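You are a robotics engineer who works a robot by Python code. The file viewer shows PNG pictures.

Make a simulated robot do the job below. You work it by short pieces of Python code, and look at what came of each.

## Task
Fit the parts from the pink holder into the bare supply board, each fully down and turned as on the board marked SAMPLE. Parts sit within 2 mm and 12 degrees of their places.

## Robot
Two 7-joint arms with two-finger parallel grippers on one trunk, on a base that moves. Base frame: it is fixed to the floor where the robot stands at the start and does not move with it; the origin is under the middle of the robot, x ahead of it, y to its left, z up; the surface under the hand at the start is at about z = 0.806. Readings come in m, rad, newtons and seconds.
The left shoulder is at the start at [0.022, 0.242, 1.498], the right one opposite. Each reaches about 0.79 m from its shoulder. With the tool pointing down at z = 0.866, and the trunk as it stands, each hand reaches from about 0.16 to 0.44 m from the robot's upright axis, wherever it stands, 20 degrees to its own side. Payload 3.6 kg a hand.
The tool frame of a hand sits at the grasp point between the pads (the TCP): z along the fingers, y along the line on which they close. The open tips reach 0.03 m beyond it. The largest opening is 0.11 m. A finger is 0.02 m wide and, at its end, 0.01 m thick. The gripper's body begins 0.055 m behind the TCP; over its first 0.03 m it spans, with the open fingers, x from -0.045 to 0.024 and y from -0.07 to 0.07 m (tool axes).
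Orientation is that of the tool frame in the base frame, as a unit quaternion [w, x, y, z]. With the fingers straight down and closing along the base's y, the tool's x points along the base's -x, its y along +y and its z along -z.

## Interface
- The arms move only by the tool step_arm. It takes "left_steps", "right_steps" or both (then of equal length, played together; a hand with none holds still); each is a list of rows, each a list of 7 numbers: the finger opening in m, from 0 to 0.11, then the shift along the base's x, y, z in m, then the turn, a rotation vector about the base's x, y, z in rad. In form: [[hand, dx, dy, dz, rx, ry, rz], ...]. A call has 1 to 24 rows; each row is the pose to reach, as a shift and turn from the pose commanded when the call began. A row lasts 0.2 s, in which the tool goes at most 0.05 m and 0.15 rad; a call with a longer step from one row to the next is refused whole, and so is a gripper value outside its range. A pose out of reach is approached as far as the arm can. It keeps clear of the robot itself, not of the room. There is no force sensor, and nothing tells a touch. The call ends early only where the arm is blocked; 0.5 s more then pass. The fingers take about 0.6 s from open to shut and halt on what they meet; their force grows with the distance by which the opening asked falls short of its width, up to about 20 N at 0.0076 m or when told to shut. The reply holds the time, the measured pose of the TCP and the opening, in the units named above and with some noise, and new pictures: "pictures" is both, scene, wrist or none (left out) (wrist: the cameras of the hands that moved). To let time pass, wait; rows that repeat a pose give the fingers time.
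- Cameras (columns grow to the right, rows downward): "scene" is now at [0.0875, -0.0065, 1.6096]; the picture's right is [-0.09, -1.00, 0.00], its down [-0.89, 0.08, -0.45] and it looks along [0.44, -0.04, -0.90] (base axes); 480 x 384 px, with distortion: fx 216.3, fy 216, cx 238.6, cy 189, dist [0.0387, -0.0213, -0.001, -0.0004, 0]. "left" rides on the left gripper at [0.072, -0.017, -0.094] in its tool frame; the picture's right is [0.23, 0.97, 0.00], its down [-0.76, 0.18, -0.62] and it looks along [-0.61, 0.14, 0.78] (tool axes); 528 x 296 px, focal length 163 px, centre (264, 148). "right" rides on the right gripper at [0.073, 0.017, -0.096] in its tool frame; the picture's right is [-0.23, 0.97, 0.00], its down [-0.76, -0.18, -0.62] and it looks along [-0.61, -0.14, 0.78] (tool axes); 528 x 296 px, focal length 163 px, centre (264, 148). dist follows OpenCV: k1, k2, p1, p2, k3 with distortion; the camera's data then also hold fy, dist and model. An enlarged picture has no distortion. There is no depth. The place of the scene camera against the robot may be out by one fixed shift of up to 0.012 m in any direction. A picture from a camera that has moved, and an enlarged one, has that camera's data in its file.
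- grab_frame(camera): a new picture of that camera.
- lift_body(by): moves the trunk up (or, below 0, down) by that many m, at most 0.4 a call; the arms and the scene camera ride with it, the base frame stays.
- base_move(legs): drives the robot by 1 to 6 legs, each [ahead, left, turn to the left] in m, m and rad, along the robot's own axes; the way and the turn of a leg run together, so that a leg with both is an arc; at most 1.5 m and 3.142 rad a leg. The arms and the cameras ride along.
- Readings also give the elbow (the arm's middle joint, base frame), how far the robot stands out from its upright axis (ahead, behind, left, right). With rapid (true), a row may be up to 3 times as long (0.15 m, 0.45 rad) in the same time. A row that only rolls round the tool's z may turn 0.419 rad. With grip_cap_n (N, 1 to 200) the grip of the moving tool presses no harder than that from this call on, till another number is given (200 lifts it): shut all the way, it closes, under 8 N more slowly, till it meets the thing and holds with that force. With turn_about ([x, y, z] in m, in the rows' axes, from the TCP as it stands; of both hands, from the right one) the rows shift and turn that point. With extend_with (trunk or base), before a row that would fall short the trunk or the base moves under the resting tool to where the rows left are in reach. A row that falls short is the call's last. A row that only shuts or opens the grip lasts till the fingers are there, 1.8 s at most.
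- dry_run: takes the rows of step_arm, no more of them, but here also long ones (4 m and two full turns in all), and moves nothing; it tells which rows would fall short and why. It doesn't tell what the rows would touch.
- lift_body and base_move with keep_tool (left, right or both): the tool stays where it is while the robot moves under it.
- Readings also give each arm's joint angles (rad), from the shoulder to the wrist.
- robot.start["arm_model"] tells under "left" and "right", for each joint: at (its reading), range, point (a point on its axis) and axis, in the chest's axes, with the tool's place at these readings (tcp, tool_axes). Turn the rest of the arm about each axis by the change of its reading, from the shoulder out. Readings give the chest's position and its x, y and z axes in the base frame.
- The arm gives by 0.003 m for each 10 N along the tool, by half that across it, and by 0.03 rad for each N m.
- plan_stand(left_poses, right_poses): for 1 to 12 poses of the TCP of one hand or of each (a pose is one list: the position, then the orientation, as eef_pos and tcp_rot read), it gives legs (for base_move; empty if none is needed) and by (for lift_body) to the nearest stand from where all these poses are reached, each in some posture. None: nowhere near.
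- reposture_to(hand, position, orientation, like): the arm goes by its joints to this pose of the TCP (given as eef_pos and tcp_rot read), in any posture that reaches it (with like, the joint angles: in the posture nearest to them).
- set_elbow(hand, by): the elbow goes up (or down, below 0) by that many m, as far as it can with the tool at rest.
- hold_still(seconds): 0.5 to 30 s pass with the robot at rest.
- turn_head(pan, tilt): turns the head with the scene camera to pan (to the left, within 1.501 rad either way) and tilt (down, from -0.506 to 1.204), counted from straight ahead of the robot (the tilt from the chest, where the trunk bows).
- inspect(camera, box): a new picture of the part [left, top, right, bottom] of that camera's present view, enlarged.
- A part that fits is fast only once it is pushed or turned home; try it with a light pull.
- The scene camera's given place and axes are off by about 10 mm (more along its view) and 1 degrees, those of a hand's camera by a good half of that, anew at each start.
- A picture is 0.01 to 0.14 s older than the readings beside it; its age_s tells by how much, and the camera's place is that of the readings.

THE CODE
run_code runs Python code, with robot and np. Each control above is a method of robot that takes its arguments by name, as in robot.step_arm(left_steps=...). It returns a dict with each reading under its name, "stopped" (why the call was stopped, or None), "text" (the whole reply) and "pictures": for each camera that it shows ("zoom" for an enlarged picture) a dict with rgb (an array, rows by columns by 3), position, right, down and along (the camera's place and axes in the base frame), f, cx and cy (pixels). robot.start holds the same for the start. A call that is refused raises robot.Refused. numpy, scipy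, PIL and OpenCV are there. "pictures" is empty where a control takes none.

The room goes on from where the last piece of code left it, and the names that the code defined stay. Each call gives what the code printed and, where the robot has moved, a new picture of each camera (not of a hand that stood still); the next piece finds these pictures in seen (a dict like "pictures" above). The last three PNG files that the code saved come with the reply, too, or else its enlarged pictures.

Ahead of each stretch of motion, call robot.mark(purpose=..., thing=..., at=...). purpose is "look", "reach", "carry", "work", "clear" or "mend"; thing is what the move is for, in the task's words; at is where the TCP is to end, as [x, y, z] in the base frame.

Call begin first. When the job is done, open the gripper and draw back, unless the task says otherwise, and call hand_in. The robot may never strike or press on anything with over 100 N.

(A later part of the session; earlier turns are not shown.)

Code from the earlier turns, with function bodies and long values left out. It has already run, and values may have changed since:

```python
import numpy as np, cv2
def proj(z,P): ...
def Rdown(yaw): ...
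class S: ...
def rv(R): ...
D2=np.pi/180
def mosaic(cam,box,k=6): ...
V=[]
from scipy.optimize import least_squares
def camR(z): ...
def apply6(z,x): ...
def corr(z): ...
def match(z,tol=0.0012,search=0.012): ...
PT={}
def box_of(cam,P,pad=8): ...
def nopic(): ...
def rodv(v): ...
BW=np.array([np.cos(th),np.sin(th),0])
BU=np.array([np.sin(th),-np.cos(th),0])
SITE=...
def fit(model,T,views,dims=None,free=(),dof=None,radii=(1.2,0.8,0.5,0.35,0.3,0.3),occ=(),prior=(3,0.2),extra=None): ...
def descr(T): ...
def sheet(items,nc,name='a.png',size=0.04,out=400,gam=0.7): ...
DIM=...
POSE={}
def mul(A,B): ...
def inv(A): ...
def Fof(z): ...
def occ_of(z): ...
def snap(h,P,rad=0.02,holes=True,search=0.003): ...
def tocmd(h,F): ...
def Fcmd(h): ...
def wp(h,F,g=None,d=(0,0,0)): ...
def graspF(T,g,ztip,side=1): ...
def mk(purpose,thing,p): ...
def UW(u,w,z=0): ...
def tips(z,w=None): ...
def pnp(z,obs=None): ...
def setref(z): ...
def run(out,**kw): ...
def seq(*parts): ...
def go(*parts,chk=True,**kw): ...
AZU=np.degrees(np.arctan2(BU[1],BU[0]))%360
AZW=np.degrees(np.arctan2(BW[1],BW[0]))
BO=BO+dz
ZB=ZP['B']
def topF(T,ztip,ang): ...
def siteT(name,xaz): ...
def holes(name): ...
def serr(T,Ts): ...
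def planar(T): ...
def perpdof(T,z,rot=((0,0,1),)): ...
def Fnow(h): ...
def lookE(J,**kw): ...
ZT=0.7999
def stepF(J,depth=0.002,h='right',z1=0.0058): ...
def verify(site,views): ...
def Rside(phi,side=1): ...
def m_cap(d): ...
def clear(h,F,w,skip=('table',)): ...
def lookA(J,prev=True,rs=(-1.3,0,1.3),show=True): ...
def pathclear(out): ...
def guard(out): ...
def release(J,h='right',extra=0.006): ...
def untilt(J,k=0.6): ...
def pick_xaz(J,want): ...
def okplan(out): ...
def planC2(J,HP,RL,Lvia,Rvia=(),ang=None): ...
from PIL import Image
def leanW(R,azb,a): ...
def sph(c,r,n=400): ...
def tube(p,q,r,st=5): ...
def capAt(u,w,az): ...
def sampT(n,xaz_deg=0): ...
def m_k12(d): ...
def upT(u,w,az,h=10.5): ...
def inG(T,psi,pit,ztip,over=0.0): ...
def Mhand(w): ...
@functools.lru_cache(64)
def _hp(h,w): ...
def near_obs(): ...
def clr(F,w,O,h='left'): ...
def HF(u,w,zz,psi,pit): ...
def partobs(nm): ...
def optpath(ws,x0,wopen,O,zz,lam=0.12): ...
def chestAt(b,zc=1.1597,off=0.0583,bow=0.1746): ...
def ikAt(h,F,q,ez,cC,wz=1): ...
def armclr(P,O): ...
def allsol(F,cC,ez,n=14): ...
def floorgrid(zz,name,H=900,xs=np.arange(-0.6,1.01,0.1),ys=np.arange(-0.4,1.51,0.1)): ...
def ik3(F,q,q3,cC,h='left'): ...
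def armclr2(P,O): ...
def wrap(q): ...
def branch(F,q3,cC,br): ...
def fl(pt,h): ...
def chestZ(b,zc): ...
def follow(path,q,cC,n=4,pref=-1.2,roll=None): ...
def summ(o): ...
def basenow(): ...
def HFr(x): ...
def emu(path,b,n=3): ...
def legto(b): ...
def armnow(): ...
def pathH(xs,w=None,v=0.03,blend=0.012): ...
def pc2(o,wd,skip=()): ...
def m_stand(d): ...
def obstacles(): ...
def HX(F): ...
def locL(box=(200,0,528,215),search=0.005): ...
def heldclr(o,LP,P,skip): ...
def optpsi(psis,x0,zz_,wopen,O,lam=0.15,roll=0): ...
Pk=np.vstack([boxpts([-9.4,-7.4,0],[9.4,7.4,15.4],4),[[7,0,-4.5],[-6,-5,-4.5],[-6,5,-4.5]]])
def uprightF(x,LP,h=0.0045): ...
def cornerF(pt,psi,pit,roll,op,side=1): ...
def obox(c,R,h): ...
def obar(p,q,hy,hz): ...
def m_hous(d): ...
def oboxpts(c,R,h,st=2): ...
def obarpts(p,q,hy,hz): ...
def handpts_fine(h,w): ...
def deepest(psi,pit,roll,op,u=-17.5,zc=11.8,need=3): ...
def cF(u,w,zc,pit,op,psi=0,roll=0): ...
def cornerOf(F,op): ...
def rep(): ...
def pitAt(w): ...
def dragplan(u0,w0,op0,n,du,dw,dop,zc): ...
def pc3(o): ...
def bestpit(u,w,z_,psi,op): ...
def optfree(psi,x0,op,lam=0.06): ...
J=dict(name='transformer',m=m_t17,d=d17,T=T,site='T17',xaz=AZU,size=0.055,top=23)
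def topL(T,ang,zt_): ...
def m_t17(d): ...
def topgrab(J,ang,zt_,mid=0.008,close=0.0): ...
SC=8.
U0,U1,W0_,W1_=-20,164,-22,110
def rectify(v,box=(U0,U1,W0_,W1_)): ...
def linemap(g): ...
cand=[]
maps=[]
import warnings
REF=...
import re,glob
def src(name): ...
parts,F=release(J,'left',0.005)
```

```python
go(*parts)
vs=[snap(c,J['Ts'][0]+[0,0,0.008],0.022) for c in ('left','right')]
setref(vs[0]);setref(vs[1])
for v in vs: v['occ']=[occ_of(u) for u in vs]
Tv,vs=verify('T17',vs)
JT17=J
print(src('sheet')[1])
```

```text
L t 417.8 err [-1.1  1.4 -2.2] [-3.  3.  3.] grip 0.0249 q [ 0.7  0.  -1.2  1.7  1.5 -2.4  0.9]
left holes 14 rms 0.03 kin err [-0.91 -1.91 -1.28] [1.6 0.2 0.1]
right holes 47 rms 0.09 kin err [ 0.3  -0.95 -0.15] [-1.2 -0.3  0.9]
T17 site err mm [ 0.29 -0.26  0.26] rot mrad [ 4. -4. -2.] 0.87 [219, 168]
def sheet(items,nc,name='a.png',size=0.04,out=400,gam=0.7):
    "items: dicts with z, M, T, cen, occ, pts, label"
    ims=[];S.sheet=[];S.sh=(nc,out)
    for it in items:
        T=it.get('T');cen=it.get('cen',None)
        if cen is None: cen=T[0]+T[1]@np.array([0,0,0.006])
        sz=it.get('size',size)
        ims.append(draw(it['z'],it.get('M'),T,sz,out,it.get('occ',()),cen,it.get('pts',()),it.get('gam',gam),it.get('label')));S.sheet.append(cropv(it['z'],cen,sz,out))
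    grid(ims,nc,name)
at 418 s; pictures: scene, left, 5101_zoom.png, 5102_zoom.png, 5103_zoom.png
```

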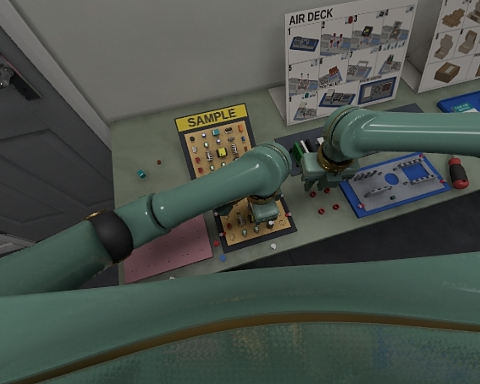

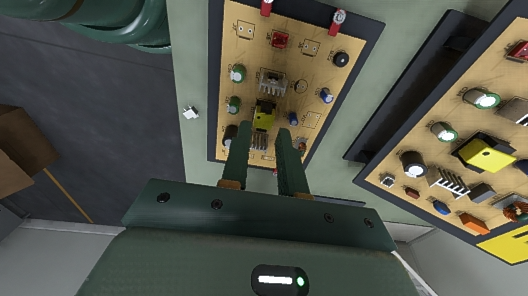

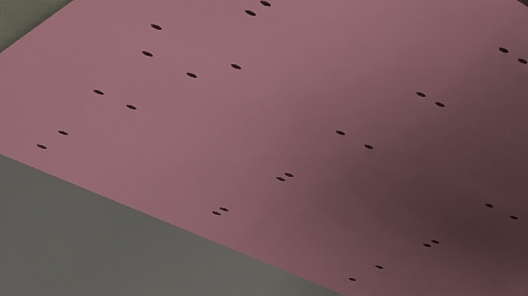

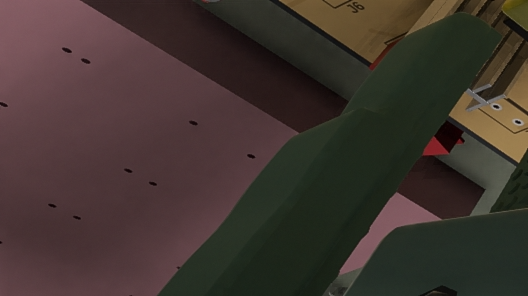

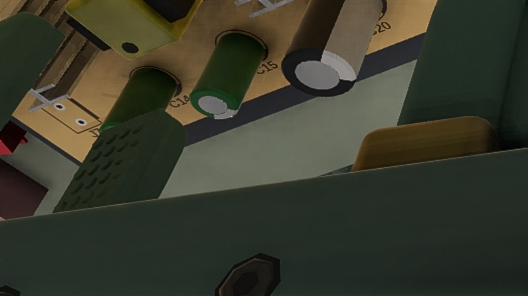

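```python
from PIL import Image
print(REF.shape,REF.dtype,REF.min(),REF.max(),SC,U0,W0_)
import dis
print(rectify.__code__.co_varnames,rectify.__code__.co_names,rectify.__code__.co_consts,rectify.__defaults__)
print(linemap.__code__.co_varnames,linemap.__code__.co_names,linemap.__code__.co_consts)
im=np.clip(REF/np.nanpercentile(REF,99.5),0,1)
Image.fromarray((255-255*np.nan_to_num(im)[::-1]).astype('uint8')).save('a.png')
print({k:(np.round(v,1) if not isinstance(v,dict) else v) for k,v in list(SITE.items())[:3]})
print([n for n in PT if n[0]!='h'])
```

```text
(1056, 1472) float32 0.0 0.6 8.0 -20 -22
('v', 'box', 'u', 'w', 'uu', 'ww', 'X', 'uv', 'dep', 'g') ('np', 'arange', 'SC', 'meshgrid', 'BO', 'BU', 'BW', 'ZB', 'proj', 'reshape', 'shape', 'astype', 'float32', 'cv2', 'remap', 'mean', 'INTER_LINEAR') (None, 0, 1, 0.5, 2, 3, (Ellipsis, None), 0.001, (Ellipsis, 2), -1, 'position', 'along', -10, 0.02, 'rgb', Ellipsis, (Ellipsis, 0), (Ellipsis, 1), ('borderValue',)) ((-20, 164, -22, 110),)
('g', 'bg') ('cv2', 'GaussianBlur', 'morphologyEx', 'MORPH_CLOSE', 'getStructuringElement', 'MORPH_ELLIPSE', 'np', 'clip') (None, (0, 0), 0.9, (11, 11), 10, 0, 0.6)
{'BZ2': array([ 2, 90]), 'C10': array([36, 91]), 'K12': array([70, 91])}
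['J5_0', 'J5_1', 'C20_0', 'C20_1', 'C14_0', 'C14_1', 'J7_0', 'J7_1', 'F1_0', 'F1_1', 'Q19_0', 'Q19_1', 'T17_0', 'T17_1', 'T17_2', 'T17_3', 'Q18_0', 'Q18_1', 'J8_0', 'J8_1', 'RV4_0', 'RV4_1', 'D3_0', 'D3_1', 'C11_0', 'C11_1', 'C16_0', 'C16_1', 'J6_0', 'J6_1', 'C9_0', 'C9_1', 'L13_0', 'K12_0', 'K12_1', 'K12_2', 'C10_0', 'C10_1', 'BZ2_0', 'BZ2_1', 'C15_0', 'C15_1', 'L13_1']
at 418 s; pictures: a.png
```

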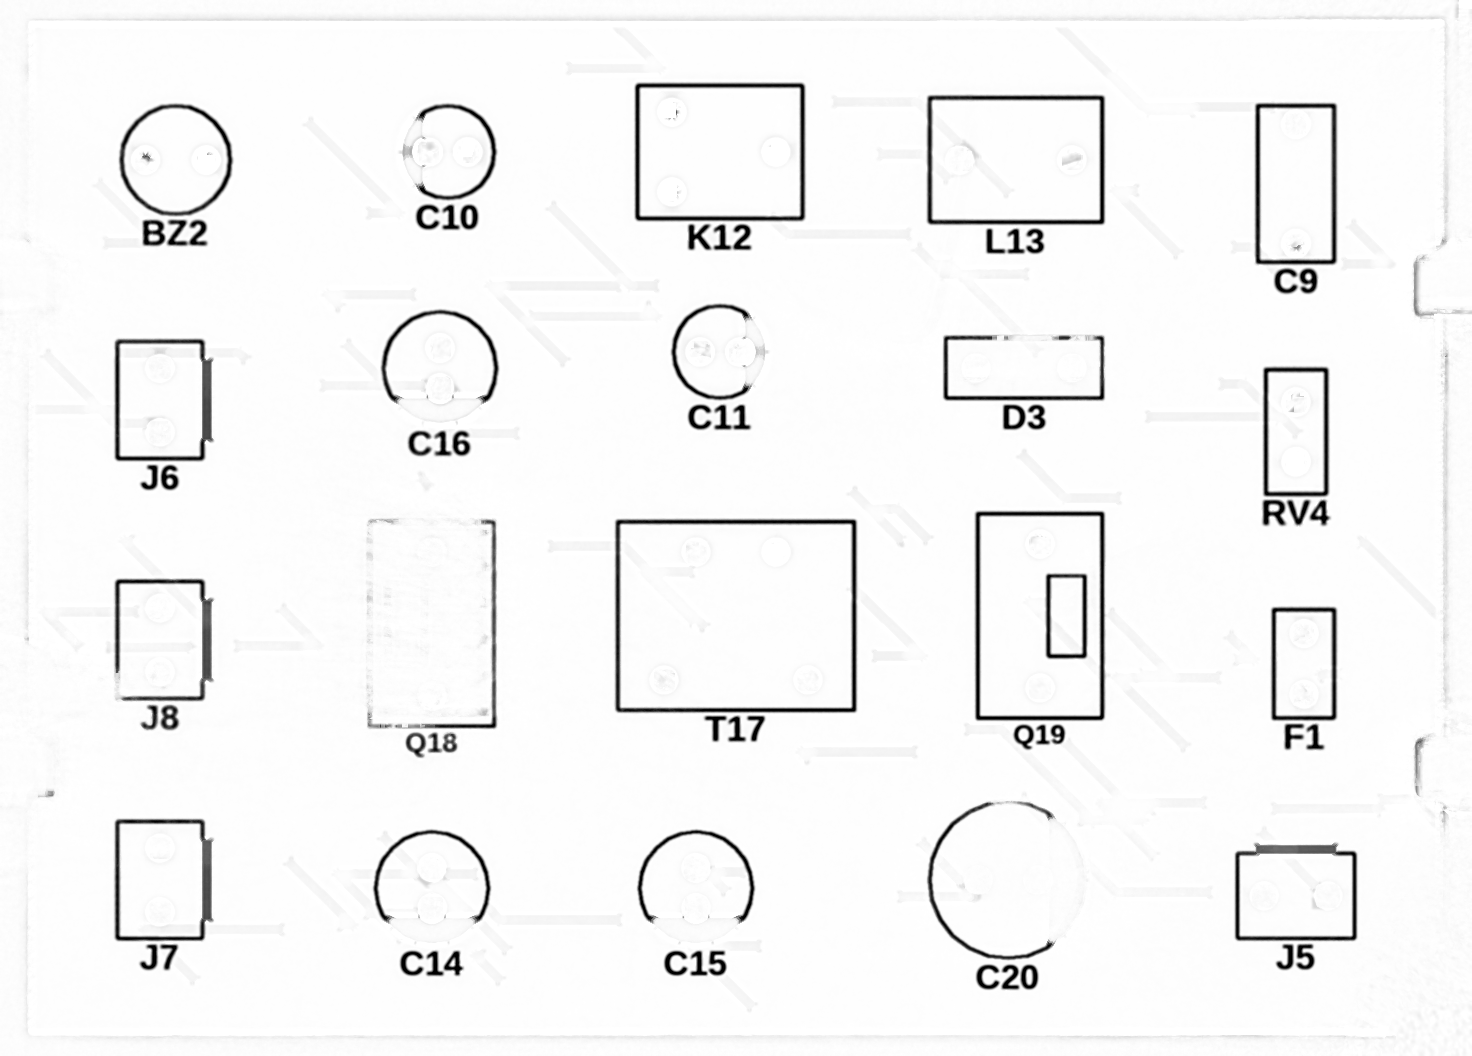

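```python
code='''
LAB={'BZ2':(174,233),'C10':(447,217),'K12':(719,238),'L13':(1014,241),'C9':(1295,281),'J6':(160,478),'C16':(439,443),'C11':(719,417),'D3':(1023,417),'RV4':(1295,513),'J8':(160,718),'Q18':(431,743),'T17':(735,729),'Q19':(1039,735),'F1':(1303,737),'J7':(159,958),'C14':(431,964),'C15':(695,964),'C20':(1007,977),'J5':(1295,958)}
COR=[(637,85),(803,85),(637,218),(803,218),(117,341),(117,458),(203,341),(117,821),(117,938),(203,821),(1265,369),(1327,369),(1273,609),(1335,609),(1237,853),(1237,938),(1355,853),(1355,938),(1257,105),(1335,105),(929,97),(1102,97),(929,222),(1102,222),(617,521),(855,521),(617,710),(855,710),(945,337),(945,398),(1102,398),(117,581),(203,581),(977,513),(1102,513),(977,718),(1102,718)]
FE={}
for n,(c,r) in LAB.items(): FE['L'+n]=(c,1055-r,min(40,6+11*len(n)),16)
for i,(c,r) in enumerate(COR): FE['Kc%d'%i]=(c,1055-r,18,18)
PT2={n:BO*np.array([1,1,0])+np.array([0,0,ZB])+1e-3*((U0+(c+0.5)/SC)*BU+(W0_+(r+0.5)/SC)*BW) if len(BO)==3 else None for n,(c,r,a,b) in FE.items()}
def feats(z,search=0.0035,thr=0.72):
    g=rectify(z);g=g[0] if isinstance(g,tuple) else g
    Lm=linemap(g).astype('float32');Rr=int(search*1e3*SC);out={};sh={}
    for n,(c,r,a,b) in FE.items():
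        t=REF[r-b:r+b+1,c-a:c+a+1];r0,c0=r-b-Rr,c-a-Rr
        if r0<0 or c0<0 or r+b+Rr+1>Lm.shape[0] or c+a+Rr+1>Lm.shape[1]: continue
        w_=Lm[r0:r+b+Rr+1,c0:c+a+Rr+1]
        if w_.max()<0.1: continue
        M=cv2.matchTemplate(w_,cv2.GaussianBlur(t,(0,0),0.7),cv2.TM_CCOEFF_NORMED);i,j=np.unravel_index(M.argmax(),M.shape)
        if M[i,j]<(thr if n[0]=='L' else thr+0.12) or i in(0,2*Rr) or j in(0,2*Rr): continue
        di=0.5*(M[i-1,j]-M[i+1,j])/(M[i-1,j]-2*M[i,j]+M[i+1,j]);dj=0.5*(M[i,j-1]-M[i,j+1])/(M[i,j-1]-2*M[i,j]+M[i,j+1])
        sh[n]=np.array([j+dj-Rr,i+di-Rr])/SC*1e-3
    if len(sh)<3: return {}
    N=list(sh);D=np.array([sh[n] for n in N]);med=np.median(D,0)
    for n in N:
        if np.linalg.norm(sh[n]-med)<0.0013: out[n]=proj(z,PT2[n]+sh[n][0]*BU+sh[n][1]*BW)
    return out
if '_match0' not in globals(): _match0=match
def pnp(z,obs=None):
    obs=obs or z['obs'];X=np.array([PT[n] if n in PT else PT2[n] for n in obs]);uv=np.array(list(obs.values()));k=np.ones(len(X),bool);x=np.zeros(6)
    for it in range(3):
        s=least_squares(lambda x:(proj(apply6(z,x),X[k])-uv[k]).ravel(),x,x_scale=1e-3,loss='soft_l1',f_scale=0.3);x=s.x
        e=np.linalg.norm(proj(apply6(z,x),X)-uv,axis=1);k2=e<max(0.35,3*np.median(e))
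        if (k2==k).all() or k2.sum()<5: break
        k=k2
    o=apply6(z,x);o['rms']=np.sqrt(np.mean(s.fun**2));o['good']=[n for n,a in zip(obs,k) if a];return o
'''
exec(code);open('lib37.py','w').write(code)
print(BO,BU,BW,UW(10,20,0))
if len(BO)!=3:
    PT2={n:UW(U0+(c+0.5)/SC,W0_+(r+0.5)/SC,0) for n,(c,r,a,b) in FE.items()}
print(PT2['LK12'],UW(U0+(719.5)/SC,W0_+(1055-238+0.5)/SC,0),PT['K12_0'])
TV={}
for h in ('left','right'):
    b=box_of(h,[PT[n] for n in PT if n[0]!='h']);b[3]=min(b[3],215)
    v=mosaic(h,b);c=corr(v);o1=_match0(c,search=0.004);o2=feats(c)
    print(h,len(o1),len(o2),list(o2));TV[h]=c
    for nm,ob in (('holes',o1),('feat',o2),('both',{**o1,**o2})):
        if len(ob)>=4:
            o=pnp(c,ob);print(nm,len(o['good']),'rms %.3f'%o['rms'],(Fof(o)[0]*1e3).round(2),(rv(camR(o)@camR(c).T)*1e3).round(1))
nopic()
```

```text
[ 0.3836102  -0.10001696  0.81350106] [ 0.11110996 -0.99380812  0.        ] [0.99380812 0.11110996 0.        ] [ 0.40459746 -0.10773285  0.81350106]
[ 0.47107194 -0.16061179  0.81350106] [ 0.47107194 -0.16061179  0.81350106] [ 0.4826022  -0.16642918  0.81350106]
left 14 34 ['LBZ2', 'LC10', 'LK12', 'LJ6', 'LC16', 'LC11', 'LRV4', 'LJ8', 'LQ18', 'LT17', 'LJ7', 'LC14', 'LC15', 'LC20', 'LJ5', 'Kc0', 'Kc1', 'Kc2', 'Kc3', 'Kc4', 'Kc5', 'Kc6', 'Kc7', 'Kc9', 'Kc10', 'Kc11', 'Kc12', 'Kc13', 'Kc17', 'Kc20', 'Kc22', 'Kc24', 'Kc26', 'Kc33']
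holes 12 rms 0.035 [ 424.02 -168.97  855.39] [1.6 0.2 0.1]
feat 34 rms 0.046 [ 424.   -168.96  855.39] [ 1.6 -0.1  0.3]
both 46 rms 0.055 [ 424.   -168.96  855.39] [ 1.6 -0.1  0.3]
right 14 35 ['LBZ2', 'LC10', 'LK12', 'LL13', 'LC9', 'LJ6', 'LC16', 'LC11', 'LRV4', 'LF1', 'LJ7', 'LC14', 'LC15', 'LC20', 'Kc0', 'Kc1', 'Kc2', 'Kc4', 'Kc5', 'Kc6', 'Kc8', 'Kc10', 'Kc11', 'Kc12', 'Kc13', 'Kc14', 'Kc19', 'Kc21', 'Kc23', 'Kc24', 'Kc25', 'Kc30', 'Kc33', 'Kc34', 'Kc36']
holes 13 rms 0.032 [ 459.29 -330.95  869.41] [-1.2 -0.5  0.7]
feat 35 rms 0.043 [ 459.32 -330.96  869.41] [-1.2 -0.2  0.8]
both 48 rms 0.042 [ 459.31 -330.96  869.41] [-1.2 -0.3  0.8]
at 418 s; pictures: a.png
```

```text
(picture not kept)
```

```python
code='''
def match(z,tol=0.0012,search=0.012):
    try: o2=feats(z,min(max(search,0.003),0.0045))
    except Exception as e: o2={}
    if len(o2)>=7:
        o=pnp(z,o2)
        if o['rms']<0.3:
            o1=_match0(o,tol,0.002);e={n:np.linalg.norm(proj(o,PT[n])-u) for n,u in o1.items()}
            o1={n:u for n,u in o1.items() if n[0]=='h' or e[n]<1.0}
            return {**o1,**{n:o2[n] for n in o['good']}}
    return _match0(z,tol,search)
'''
exec(code);open('lib38.py','w').write(code)
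print(Fnow('left')[0],Fnow('right')[0])
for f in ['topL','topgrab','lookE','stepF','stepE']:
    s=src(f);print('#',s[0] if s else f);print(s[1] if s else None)
nopic()
```

```text
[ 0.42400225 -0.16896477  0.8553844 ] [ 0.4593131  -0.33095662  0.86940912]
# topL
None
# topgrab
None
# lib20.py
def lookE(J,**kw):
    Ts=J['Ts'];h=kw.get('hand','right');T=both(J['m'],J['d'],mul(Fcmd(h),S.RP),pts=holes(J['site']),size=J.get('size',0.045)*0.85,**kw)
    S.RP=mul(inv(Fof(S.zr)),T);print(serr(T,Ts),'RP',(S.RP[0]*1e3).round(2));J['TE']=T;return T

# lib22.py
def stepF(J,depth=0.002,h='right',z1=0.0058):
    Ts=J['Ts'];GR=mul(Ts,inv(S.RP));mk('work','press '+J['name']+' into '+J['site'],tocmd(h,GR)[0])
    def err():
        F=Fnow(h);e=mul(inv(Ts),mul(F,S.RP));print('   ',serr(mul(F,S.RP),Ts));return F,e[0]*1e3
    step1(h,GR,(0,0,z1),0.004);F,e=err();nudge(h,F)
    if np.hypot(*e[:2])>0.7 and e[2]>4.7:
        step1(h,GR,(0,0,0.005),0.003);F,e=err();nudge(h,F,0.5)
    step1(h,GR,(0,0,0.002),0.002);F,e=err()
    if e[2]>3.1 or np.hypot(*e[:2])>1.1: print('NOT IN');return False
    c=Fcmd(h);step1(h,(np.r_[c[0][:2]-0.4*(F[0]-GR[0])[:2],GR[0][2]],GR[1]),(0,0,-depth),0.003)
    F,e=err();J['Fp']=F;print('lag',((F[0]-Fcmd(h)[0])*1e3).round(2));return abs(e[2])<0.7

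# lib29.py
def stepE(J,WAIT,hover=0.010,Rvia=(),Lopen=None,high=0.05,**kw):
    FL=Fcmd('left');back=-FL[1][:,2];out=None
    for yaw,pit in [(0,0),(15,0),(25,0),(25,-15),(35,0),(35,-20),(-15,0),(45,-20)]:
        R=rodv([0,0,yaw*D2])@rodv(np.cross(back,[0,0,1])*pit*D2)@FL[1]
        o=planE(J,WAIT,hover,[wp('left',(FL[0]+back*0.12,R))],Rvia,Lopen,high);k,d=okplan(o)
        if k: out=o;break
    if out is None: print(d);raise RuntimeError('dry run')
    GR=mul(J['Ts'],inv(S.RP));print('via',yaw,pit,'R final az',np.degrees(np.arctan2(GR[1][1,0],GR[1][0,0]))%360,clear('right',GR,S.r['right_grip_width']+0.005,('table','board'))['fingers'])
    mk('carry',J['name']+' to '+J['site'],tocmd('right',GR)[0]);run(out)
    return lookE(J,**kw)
at 418 s; pictures: a.png
```

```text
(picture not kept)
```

```python
J=JK=dict(name='relay',m=m_k12,d=DIM['k12'],T=POSE['K12'],site='K12',xaz=AZU,size=0.05,top=15.3)
print(DIM['k12'],J['T'][0],np.degrees(np.arctan2(J['T'][1][1,0],J['T'][1][0,0])))
G=topL(J['T'],90,5.5);print(G[0],np.degrees(np.arctan2(G[1][1,0],G[1][0,0])))
S.ignore={'K12'}
F0=Fcmd('left')
out=seq(dict(L=[wp('left',F0,None,(0.0,0.005,0.025)),wp('left',((0.50,0.02,0.895),Rdown(110*D2)),0.032),wp('left',G,0.032,(0,0,0.05)),wp('left',G,0.032,(0,0,0.028))]))
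print(okplan(out));print(pathclear(out));print(clear('left',G,0.032))
Ts=siteT('K12',AZU);GR=mul(Ts,mul(inv(J['T']),G));print(GR[0],np.degrees(np.arctan2(GR[1][1,0],GR[1][0,0])))
for w in (0.0187,0.023,0.025): print(w,clear('left',GR,w,('table','board')))
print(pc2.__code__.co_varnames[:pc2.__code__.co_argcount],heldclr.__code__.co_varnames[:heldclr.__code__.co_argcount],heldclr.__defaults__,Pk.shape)
```

```text
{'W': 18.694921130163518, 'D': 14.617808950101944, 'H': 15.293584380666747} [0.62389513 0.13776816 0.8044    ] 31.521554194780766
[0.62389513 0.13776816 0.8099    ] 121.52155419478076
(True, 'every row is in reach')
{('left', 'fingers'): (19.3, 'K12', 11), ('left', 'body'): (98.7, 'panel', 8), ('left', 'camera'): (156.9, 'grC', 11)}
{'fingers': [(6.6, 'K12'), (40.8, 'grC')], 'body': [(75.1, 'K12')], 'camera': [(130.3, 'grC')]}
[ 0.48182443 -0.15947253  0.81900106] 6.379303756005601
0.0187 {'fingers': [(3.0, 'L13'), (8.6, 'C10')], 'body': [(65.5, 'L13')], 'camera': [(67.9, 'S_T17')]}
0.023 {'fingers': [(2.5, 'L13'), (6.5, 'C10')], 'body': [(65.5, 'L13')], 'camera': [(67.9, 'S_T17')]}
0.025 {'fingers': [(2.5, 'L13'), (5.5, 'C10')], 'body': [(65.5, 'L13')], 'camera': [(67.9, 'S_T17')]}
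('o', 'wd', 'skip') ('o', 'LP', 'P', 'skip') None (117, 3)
at 418 s; pictures: scene
```

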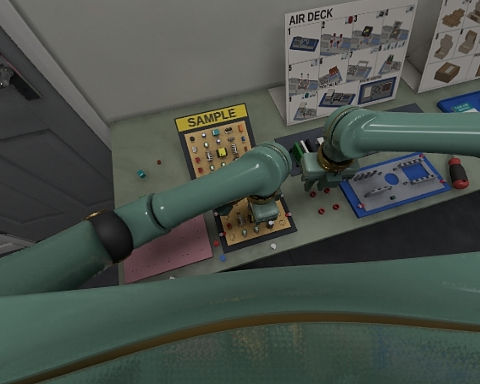

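```python
mk('reach','relay',tocmd('left',G)[0]);guard(out);run(out)
T0=J['T'];z=snap('left',T0[0]+[0,0,0.008],0.026);setref(z)
T,_=fit(J['m'],T0,[z],J['d'],dof=planar(T0),radii=(2.0,1.2,0.7,0.4,0.3));print('moved',((T[0]-T0[0])*1e3).round(2),rv(T[1]@T0[1].T).round(3),S.fit['inl'],S.fit['n'],z['nh'])
sheet([dict(z=z,M=J['m'](J['d']),T=T,pts=tips(z),size=0.06)],1,'a.png',out=600)
```

```text
L t 420.5 err [ 2.6 -0.2  0.2] [-4.  8.  3.] grip 0.0322 q [ 0.7  0.6 -0.7  1.5  1.5 -2.   0.3]
left holes 32 rms 0.07 kin err [-1.16 -1.87  0.82] [-1.   0.9 -0. ]
moved [-0.41 -0.14  0.  ] [0.    0.    0.003] 0.6 [210] 32
at 420 s; pictures: scene, left, a.png
```

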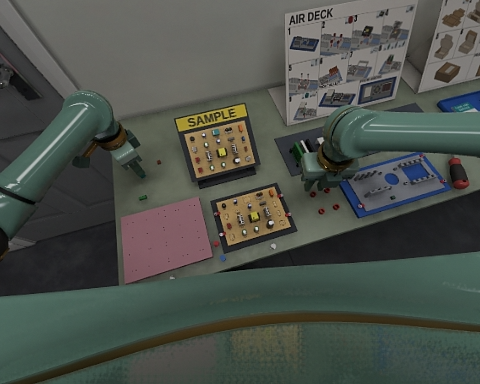

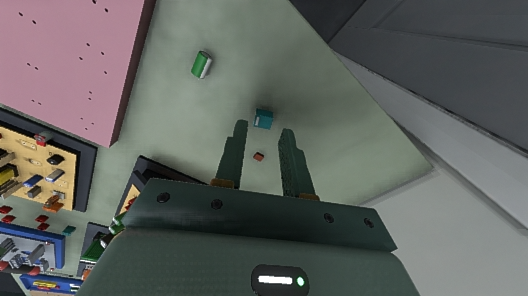

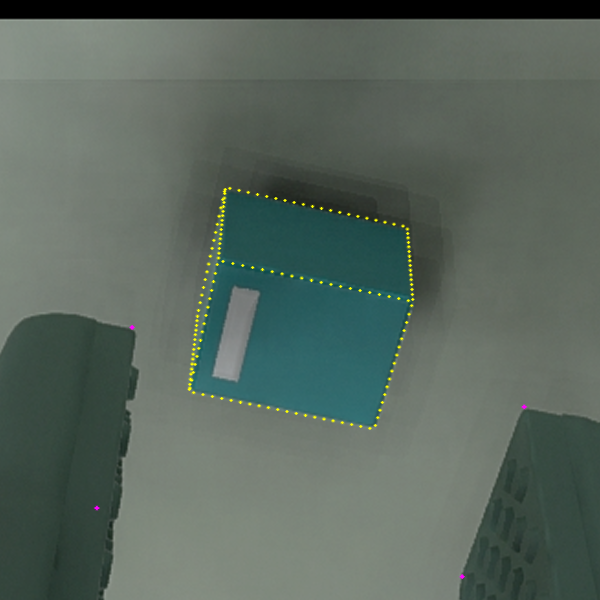

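```python
J['T']=T
topgrab(J,90,5.5,0.008)
zs=robot.inspect(camera='scene',box=[180,122,258,184])['pictures']['zoom']
Image.fromarray(zs['rgb']).resize((1000,795),Image.LANCZOS).save('b.png')
sheet([dict(z=J['zB'],M=J['m'](J['d']),T=J['TB'],pts=tips(J['zB']),size=0.05)],1,'a.png',out=600)
```

```text
mid [-0.27 -0.33  7.61]
L t 422.7 err [-0.5  0.1 -0.5] [-3.  1. -0.] grip 0.0182 q [ 0.6  0.6 -0.7  1.4  1.4 -1.9  0.2]
left holes 28 rms 0.07 kin err [-0.56 -1.87 -0.04] [-1.2  0.2 -1.8]
F-G [-0.17 -0.08  0.03]
LP [-0.13  0.3   5.53] 0.68 [96]
at 423 s; pictures: scene, left, b.png, a.png
```

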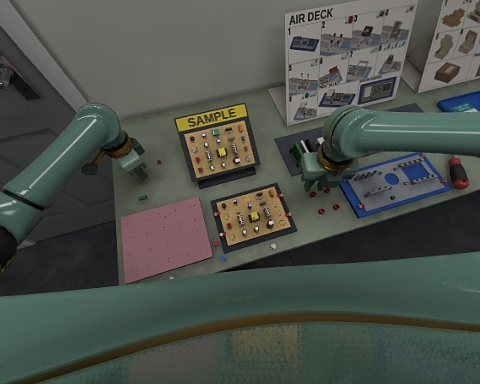

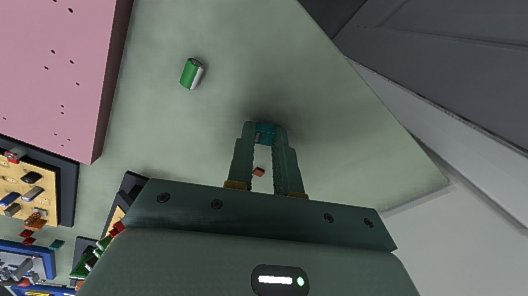

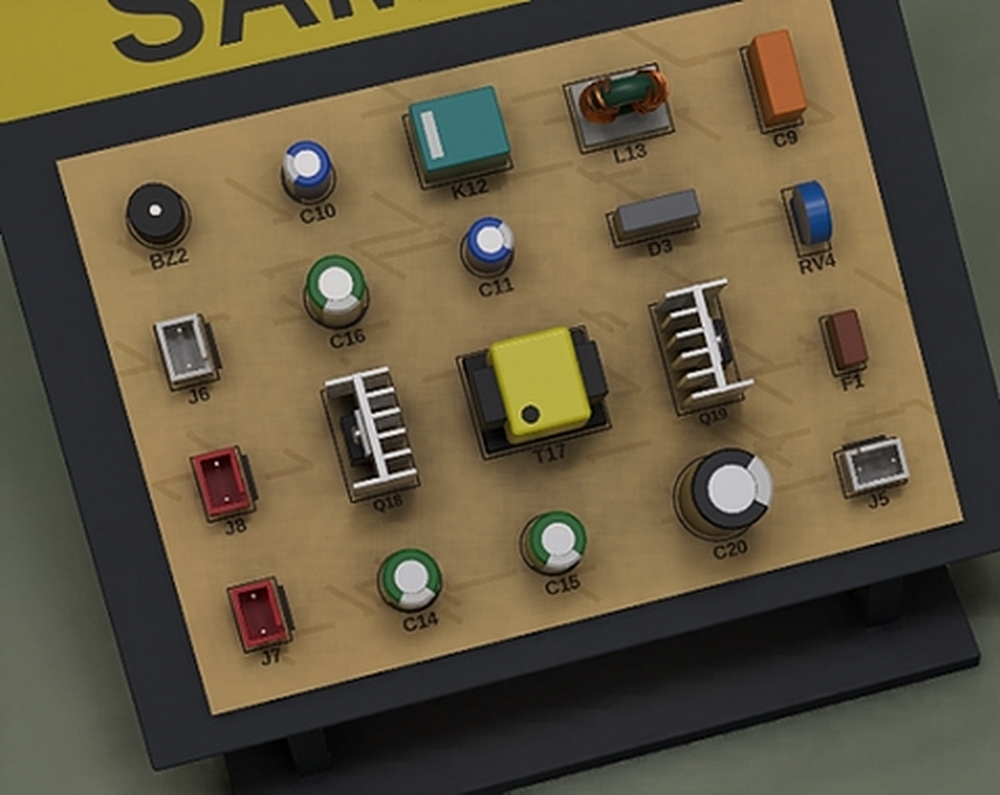

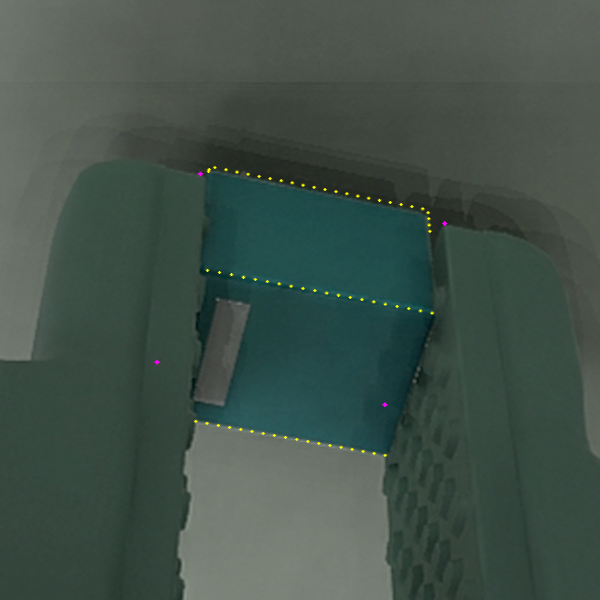

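```python
Ts=J['Ts']=siteT('K12',AZU);GR=mul(Ts,inv(S.RP));F0=Fcmd('left')
out=seq(dict(L=[wp('left',F0,None,(0,0,0.06)),wp('left',((0.50,0.0,0.895),Rdown(60*D2))),wp('left',GR,None,(-0.005,0.02,0.06)),wp('left',GR,None,(0,0,0.03))]),dict(L=[wp('left',GR,None,(0,0,0.013))],v=0.015))
print(okplan(out));print(pathclear(out))
try: print(heldclr(out,S.RP,Pk,('table','board','K12')))
except Exception as e: print('hc',repr(e))
try: guard(out);print('guard ok')
except Exception as e: print(e)
```

```text
(True, 'every row is in reach')
{('left', 'fingers'): (-1.2, 'K12', 0), ('left', 'body'): (78.5, 'L13', 21), ('left', 'camera'): (78.6, 'S_T17', 21)}
(12.6, 'C11', 21)
guard ok
at 423 s; pictures: scene
```

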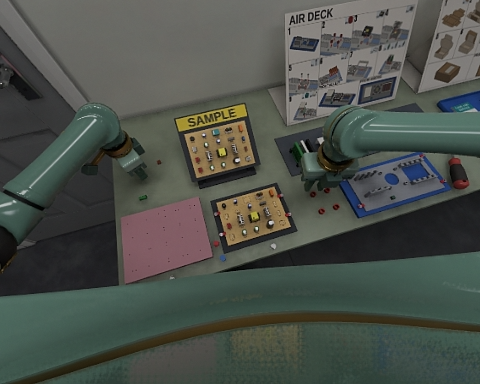

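```python
S.loose=['grC','F1'];RP0=S.RP
mk('carry','relay to K12',tocmd('left',GR)[0]);run(out)
T=lookE(J,hand='left',other='right',tilts=(0,),sigt=0.02)
print(RP0[0]*1e3,S.RP[0]*1e3,rv(S.RP[1]@RP0[1].T))
```

```text
L t 427.6 err [-0.  -0.3 -0.9] [ 2. -2.  7.] grip 0.0182 q [ 0.7  0.  -1.1  1.5  1.3 -2.2 -1. ]
left holes 58 rms 0.07 kin err [ 0.2  -0.93  0.27] [-0.7 -1.4 -0.2]
right holes 52 rms 0.05 kin err [ 0.39 -0.97 -0.28] [-1.1 -0.2  1. ]
fit 0.51 0.77 [95, 0] moved [-1.2  -0.16 -1.24] [1. 3. 2.] best [(65, 1.7, -3), (64, 1.6, -3), (63, 1.6, -4)]
site err mm [-0.08 -1.12 10.65] rot mrad [2. 0. 8.] RP [-1.34  0.33  6.77]
[-0.12626766  0.30339039  5.53133445] [-1.33845949  0.33310257  6.77290572] [ 0.00148128 -0.00272996 -0.0024227 ]
at 428 s; pictures: scene, left, a.png
```

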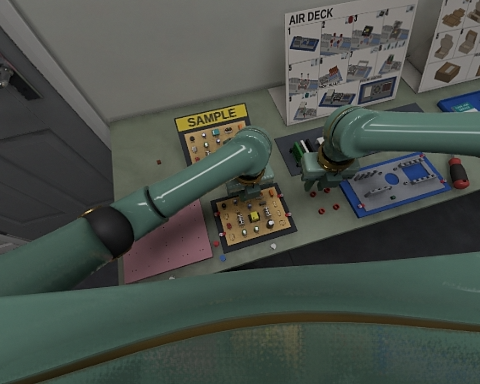

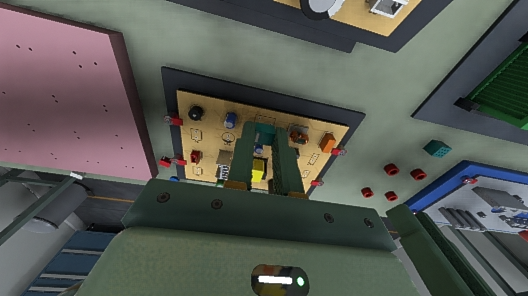

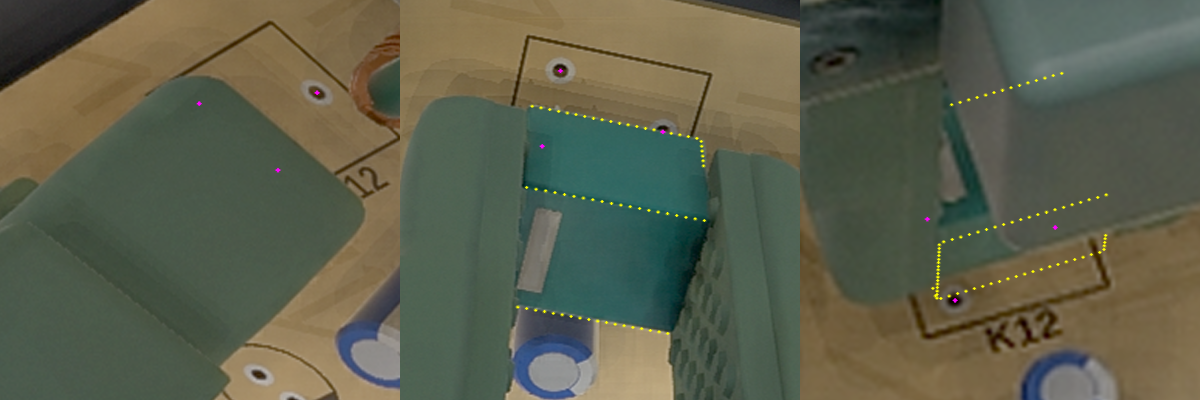

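```python
zr,zs=S.zr,S.zs;F=Fof(zr);T0=mul(F,RP0)
T,_=fit(J['m'],T0,[zr],J['d'],dof=perpdof(T0,zr,()),radii=(0.6,0.4,0.3),prior=(0.6,0.01));print('moved',((T[0]-T0[0])*1e3).round(2),S.fit['inl'],S.fit['n'])
S.RP=mul(inv(F),T);J['TE']=T;print(serr(T,Ts),S.RP[0]*1e3)
sheet([dict(z=z,M=J['m'](J['d']),T=T,pts=holes('K12'),cen=T[0]+[0,0,0.004]) for z in (zr,zs)],2,size=0.045,out=550,gam=0.6)
```

```text
moved [-0.19  0.21  0.07] 0.35 [112]
site err mm [-0.34 -0.07 11.96] rot mrad [ 5. -1.  6.] [-0.28795946  0.07786184  5.46236124]
at 428 s; pictures: a.png
```

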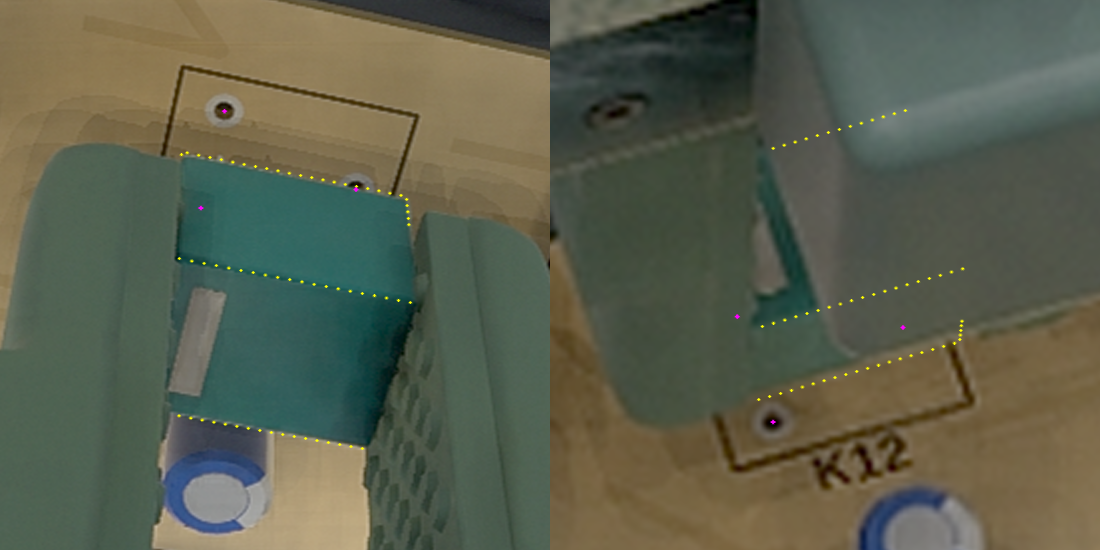

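```python
ok=stepF(J,h='left');print(ok)
z=snap('left',Ts[0]+[0,0,0.008],0.022);T=mul(Fof(z),S.RP)
sheet([dict(z=z,M=J['m'](J['d']),T=T,pts=holes('K12'))],1,size=0.045,out=550,gam=0.6)
```

```text
site err mm [0.07 0.66 5.92] rot mrad [-6.  2. -3.]
    site err mm [0.36 0.17 2.02] rot mrad [ 1.  0. -3.]
    site err mm [ 0.24 -0.47 -0.58] rot mrad [ 3. -0. -4.]
lag [-0.38 -0.42  1.42]
True
left holes 53 rms 0.08 kin err [-0.01  0.45  0.7 ] [ 1.2 -0.9 -1.1]
at 430 s; pictures: scene, left, a.png
```

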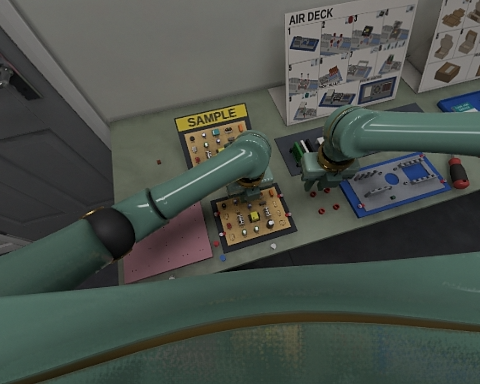

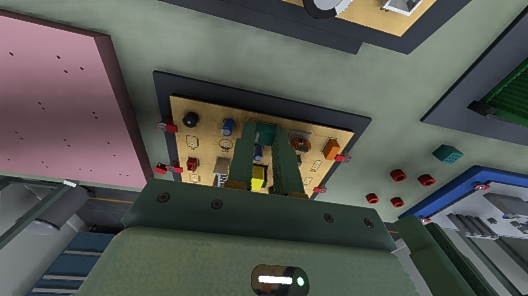

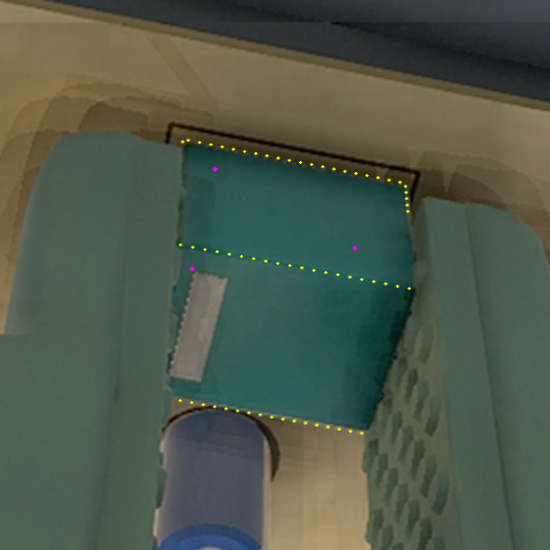

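```python
parts,F=release(J,'left',0.0045);go(*parts)
vs=[snap(c,J['Ts'][0]+[0,0,0.008],0.022) for c in ('left','right')]
setref(vs[0]);setref(vs[1])
for v in vs: v['occ']=[occ_of(u) for u in vs]
Tv,vs=verify('K12',vs)
sheet([dict(z=z,M=J['m'](J['d']),T=Tv) for z in vs],2,size=0.05,out=500,gam=0.6)
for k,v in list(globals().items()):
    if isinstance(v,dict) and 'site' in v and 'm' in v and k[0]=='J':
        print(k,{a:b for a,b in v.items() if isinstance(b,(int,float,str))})
```

```text
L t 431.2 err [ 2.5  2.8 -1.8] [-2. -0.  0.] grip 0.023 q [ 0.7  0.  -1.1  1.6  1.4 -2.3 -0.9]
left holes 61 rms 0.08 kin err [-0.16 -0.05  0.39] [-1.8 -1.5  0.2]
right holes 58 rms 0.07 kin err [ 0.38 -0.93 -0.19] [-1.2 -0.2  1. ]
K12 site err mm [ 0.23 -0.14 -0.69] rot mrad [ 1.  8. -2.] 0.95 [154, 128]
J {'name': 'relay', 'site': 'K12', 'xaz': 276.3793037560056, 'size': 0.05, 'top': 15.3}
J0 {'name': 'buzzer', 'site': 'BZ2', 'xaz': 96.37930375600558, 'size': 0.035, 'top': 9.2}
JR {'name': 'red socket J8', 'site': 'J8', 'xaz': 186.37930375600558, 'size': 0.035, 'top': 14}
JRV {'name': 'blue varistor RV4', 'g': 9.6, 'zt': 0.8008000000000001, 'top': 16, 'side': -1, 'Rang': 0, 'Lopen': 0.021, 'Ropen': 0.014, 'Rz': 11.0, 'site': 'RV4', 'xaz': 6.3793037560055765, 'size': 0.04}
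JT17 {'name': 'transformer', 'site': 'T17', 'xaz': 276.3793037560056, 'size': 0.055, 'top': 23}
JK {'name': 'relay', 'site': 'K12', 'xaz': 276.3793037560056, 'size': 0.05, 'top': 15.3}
at 431 s; pictures: scene, left, a.png
```

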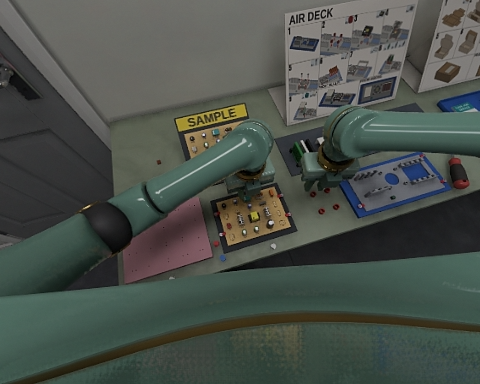

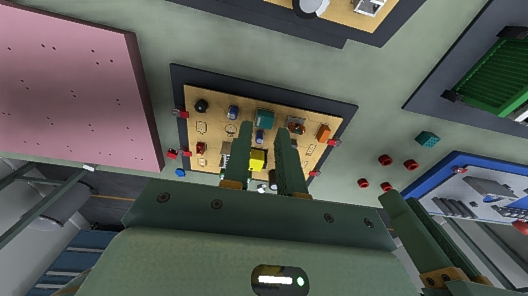

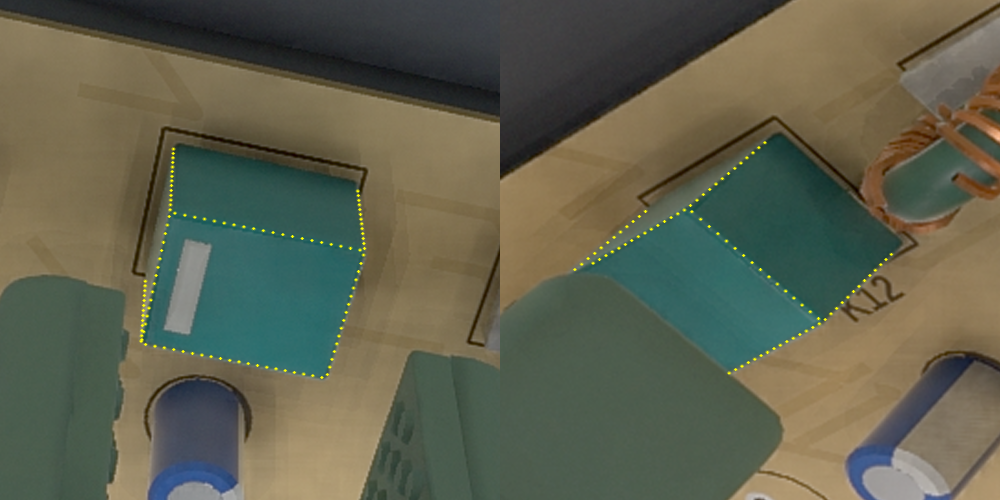

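```python
DIM['k12']['H']=14.65
print(DIM['gr'],DIM['f1'],descr(POSE['grC']),descr(POSE['F1']))
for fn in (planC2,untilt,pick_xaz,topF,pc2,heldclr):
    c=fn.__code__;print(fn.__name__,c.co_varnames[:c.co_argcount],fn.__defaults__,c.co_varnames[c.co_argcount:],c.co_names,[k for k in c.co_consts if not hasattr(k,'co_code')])
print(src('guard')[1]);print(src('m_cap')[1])
S.ignore={'K12','grC'}
for side in (1,-1):
    G=graspF(POSE['grC'],7,ZT+0.0022,side);F0=Fcmd('left')
    out=seq(dict(L=[wp('left',F0,None,(0,0.01,0.03)),wp('left',G,0.024,(-0.01,-0.02,0.07)),wp('left',G,0.024,(0,0,0.028))]))
    print(side,okplan(out),pathclear(out),clear('left',G,0.024))
    LP=mul(inv(G),POSE['grC']);RL=Rside(276*D2,side);Tp=RL@LP[1];print('stripe az at hand-over',np.degrees(np.arctan2(Tp[1,0],Tp[0,0]))%360,Tp[2,2])
print(robot.start['arm_model']['left'])
```

```text
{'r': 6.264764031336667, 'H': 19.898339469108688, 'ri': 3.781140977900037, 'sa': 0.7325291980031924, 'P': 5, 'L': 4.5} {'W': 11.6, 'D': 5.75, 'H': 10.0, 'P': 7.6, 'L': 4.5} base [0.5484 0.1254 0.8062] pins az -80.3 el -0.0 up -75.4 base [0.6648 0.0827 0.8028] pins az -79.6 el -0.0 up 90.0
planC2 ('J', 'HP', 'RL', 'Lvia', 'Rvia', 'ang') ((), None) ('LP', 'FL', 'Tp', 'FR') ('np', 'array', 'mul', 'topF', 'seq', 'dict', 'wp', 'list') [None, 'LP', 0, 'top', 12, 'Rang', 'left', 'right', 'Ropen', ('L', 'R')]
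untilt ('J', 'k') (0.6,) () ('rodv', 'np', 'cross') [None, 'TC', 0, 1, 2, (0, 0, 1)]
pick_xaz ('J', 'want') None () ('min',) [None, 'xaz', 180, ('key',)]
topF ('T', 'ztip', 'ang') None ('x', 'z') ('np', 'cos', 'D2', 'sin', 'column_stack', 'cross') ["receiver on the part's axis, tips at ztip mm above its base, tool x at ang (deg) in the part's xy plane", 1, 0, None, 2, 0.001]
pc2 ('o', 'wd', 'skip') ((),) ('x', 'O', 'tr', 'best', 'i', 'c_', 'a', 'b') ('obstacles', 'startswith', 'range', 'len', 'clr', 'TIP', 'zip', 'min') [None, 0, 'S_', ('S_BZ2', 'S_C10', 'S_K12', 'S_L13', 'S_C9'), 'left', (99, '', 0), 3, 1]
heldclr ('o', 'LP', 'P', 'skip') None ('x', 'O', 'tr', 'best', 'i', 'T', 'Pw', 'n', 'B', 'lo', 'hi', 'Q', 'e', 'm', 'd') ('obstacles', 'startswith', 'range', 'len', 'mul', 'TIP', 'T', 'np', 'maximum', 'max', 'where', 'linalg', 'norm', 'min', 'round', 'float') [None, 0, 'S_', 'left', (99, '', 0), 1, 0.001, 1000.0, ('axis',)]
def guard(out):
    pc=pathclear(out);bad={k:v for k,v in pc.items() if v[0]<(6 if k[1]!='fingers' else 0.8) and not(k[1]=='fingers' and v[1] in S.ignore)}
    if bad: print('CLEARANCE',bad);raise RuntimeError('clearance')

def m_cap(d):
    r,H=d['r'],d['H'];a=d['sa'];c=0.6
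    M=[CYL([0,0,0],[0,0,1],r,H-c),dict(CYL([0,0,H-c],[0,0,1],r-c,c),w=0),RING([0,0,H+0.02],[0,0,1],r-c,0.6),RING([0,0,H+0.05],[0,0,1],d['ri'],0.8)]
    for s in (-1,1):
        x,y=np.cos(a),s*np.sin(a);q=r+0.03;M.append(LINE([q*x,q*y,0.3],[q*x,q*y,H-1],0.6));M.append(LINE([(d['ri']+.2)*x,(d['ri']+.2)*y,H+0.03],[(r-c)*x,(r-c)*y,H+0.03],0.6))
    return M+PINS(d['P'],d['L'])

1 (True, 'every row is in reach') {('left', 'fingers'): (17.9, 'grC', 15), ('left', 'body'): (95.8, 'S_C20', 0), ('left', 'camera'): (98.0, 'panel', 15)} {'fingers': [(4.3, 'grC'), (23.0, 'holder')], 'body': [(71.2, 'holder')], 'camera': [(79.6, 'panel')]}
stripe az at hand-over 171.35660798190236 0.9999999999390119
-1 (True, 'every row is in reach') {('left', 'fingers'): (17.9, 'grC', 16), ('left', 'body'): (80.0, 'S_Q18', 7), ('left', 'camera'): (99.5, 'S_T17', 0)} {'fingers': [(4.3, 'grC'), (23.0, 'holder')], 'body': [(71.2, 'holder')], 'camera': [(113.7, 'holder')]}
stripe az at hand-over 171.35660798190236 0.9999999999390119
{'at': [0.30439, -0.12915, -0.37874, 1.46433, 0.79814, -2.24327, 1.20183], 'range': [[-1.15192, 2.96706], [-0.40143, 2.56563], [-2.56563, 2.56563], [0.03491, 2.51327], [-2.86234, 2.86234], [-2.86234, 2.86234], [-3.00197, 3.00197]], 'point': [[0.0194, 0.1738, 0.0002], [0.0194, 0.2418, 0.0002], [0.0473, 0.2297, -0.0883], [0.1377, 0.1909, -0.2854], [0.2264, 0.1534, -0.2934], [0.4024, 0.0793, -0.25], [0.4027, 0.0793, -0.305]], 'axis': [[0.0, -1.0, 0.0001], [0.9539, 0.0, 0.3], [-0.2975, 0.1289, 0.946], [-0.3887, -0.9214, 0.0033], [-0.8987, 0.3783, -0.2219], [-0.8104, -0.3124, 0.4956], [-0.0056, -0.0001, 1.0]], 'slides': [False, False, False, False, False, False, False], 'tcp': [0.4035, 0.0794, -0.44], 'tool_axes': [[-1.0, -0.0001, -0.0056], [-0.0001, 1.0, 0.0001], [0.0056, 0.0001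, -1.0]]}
at 431 s; pictures: scene
```

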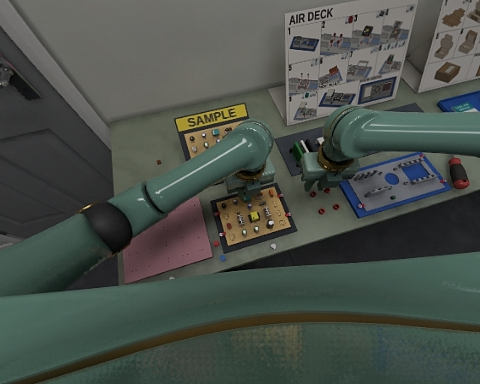

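```python
J=JC=dict(name='green capacitor',m=m_cap,d=DIM['gr'],T=POSE['grC'],g=7.5,zt=ZT+0.0018,top=20,side=1,Raz=171.4,Lopen=0.024,Ropen=0.024,Rz=10.0,site='C16',xaz=AZW+180,size=0.045)
HP=np.array((0.45,-0.16,0.965))
for side in (1,-1):
    G=graspF(J['T'],J['g'],J['zt'],side);F0=Fcmd('left');LP=mul(inv(G),J['T']);RL=Rside(276*D2,side);FL=(HP-RL@LP[0],RL)
    if side==1: via=[wp('left',((0.50,0.02,0.93),leanW(Rdown(0*D2),0) if False else rodv(np.array([np.cos(186*D2),np.sin(186*D2),0])*25*D2)@Rdown(10*D2)))]
    else: via=[wp('left',((0.50,0.02,0.93),rodv(np.array([np.cos(186*D2),np.sin(186*D2),0])*35*D2)@Rdown(10*D2)))]
    out=seq(dict(L=[wp('left',F0,None,(0,0.01,0.03)),wp('left',G,0.024,(-0.01,-0.02,0.07)),wp('left',G,0.024,(0,0,0.0))]),dict(L=[wp('left',G,None,(0,0,0.06))]+via+[wp('left',FL)]))
    print(side,okplan(out),len(out['left'][0]),via[0][1][:,2])
```

```text
1 (True, 'every row is in reach') 46 [ 0.04417564 -0.42030311 -0.90630779]
-1 (True, 'every row is in reach') 47 [ 0.05995506 -0.57043432 -0.81915204]
at 431 s; pictures: scene
```

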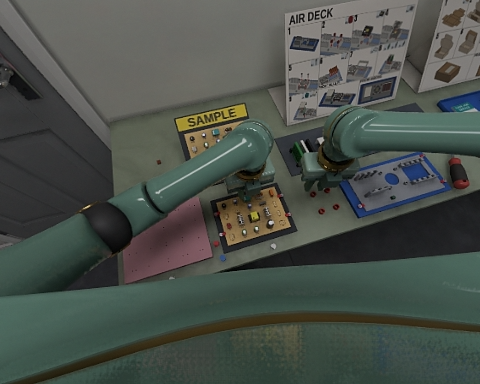

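```python
G=graspF(J['T'],J['g'],J['zt'],1);F0=Fcmd('left');S.ignore={'grC'}
mk('reach',J['name'],tocmd('left',G)[0])
go(dict(L=[wp('left',F0,None,(0,0.01,0.03)),wp('left',G,0.024,(-0.01,-0.02,0.07)),wp('left',G,0.024,(0,0,0.026))]))
lookA(J,False)
```

```text
L t 435.9 err [ 0.9 -2.1  2.2] [1. 0. 2.] grip 0.023 q [ 1.3  0.9 -1.8  1.8  1.5 -1.3 -3. ]
left holes 36 rms 0.07 kin err [ 1.84  0.06 -0.21] [ 1.1 -2.4 -0.6]
base [0.5484 0.1251 0.8062] pins az -80.9 el -0.0 up -75.2 moved [-0.08 -0.27  0.  ] 0.84 [223]
at 436 s; pictures: scene, left, p.png
```

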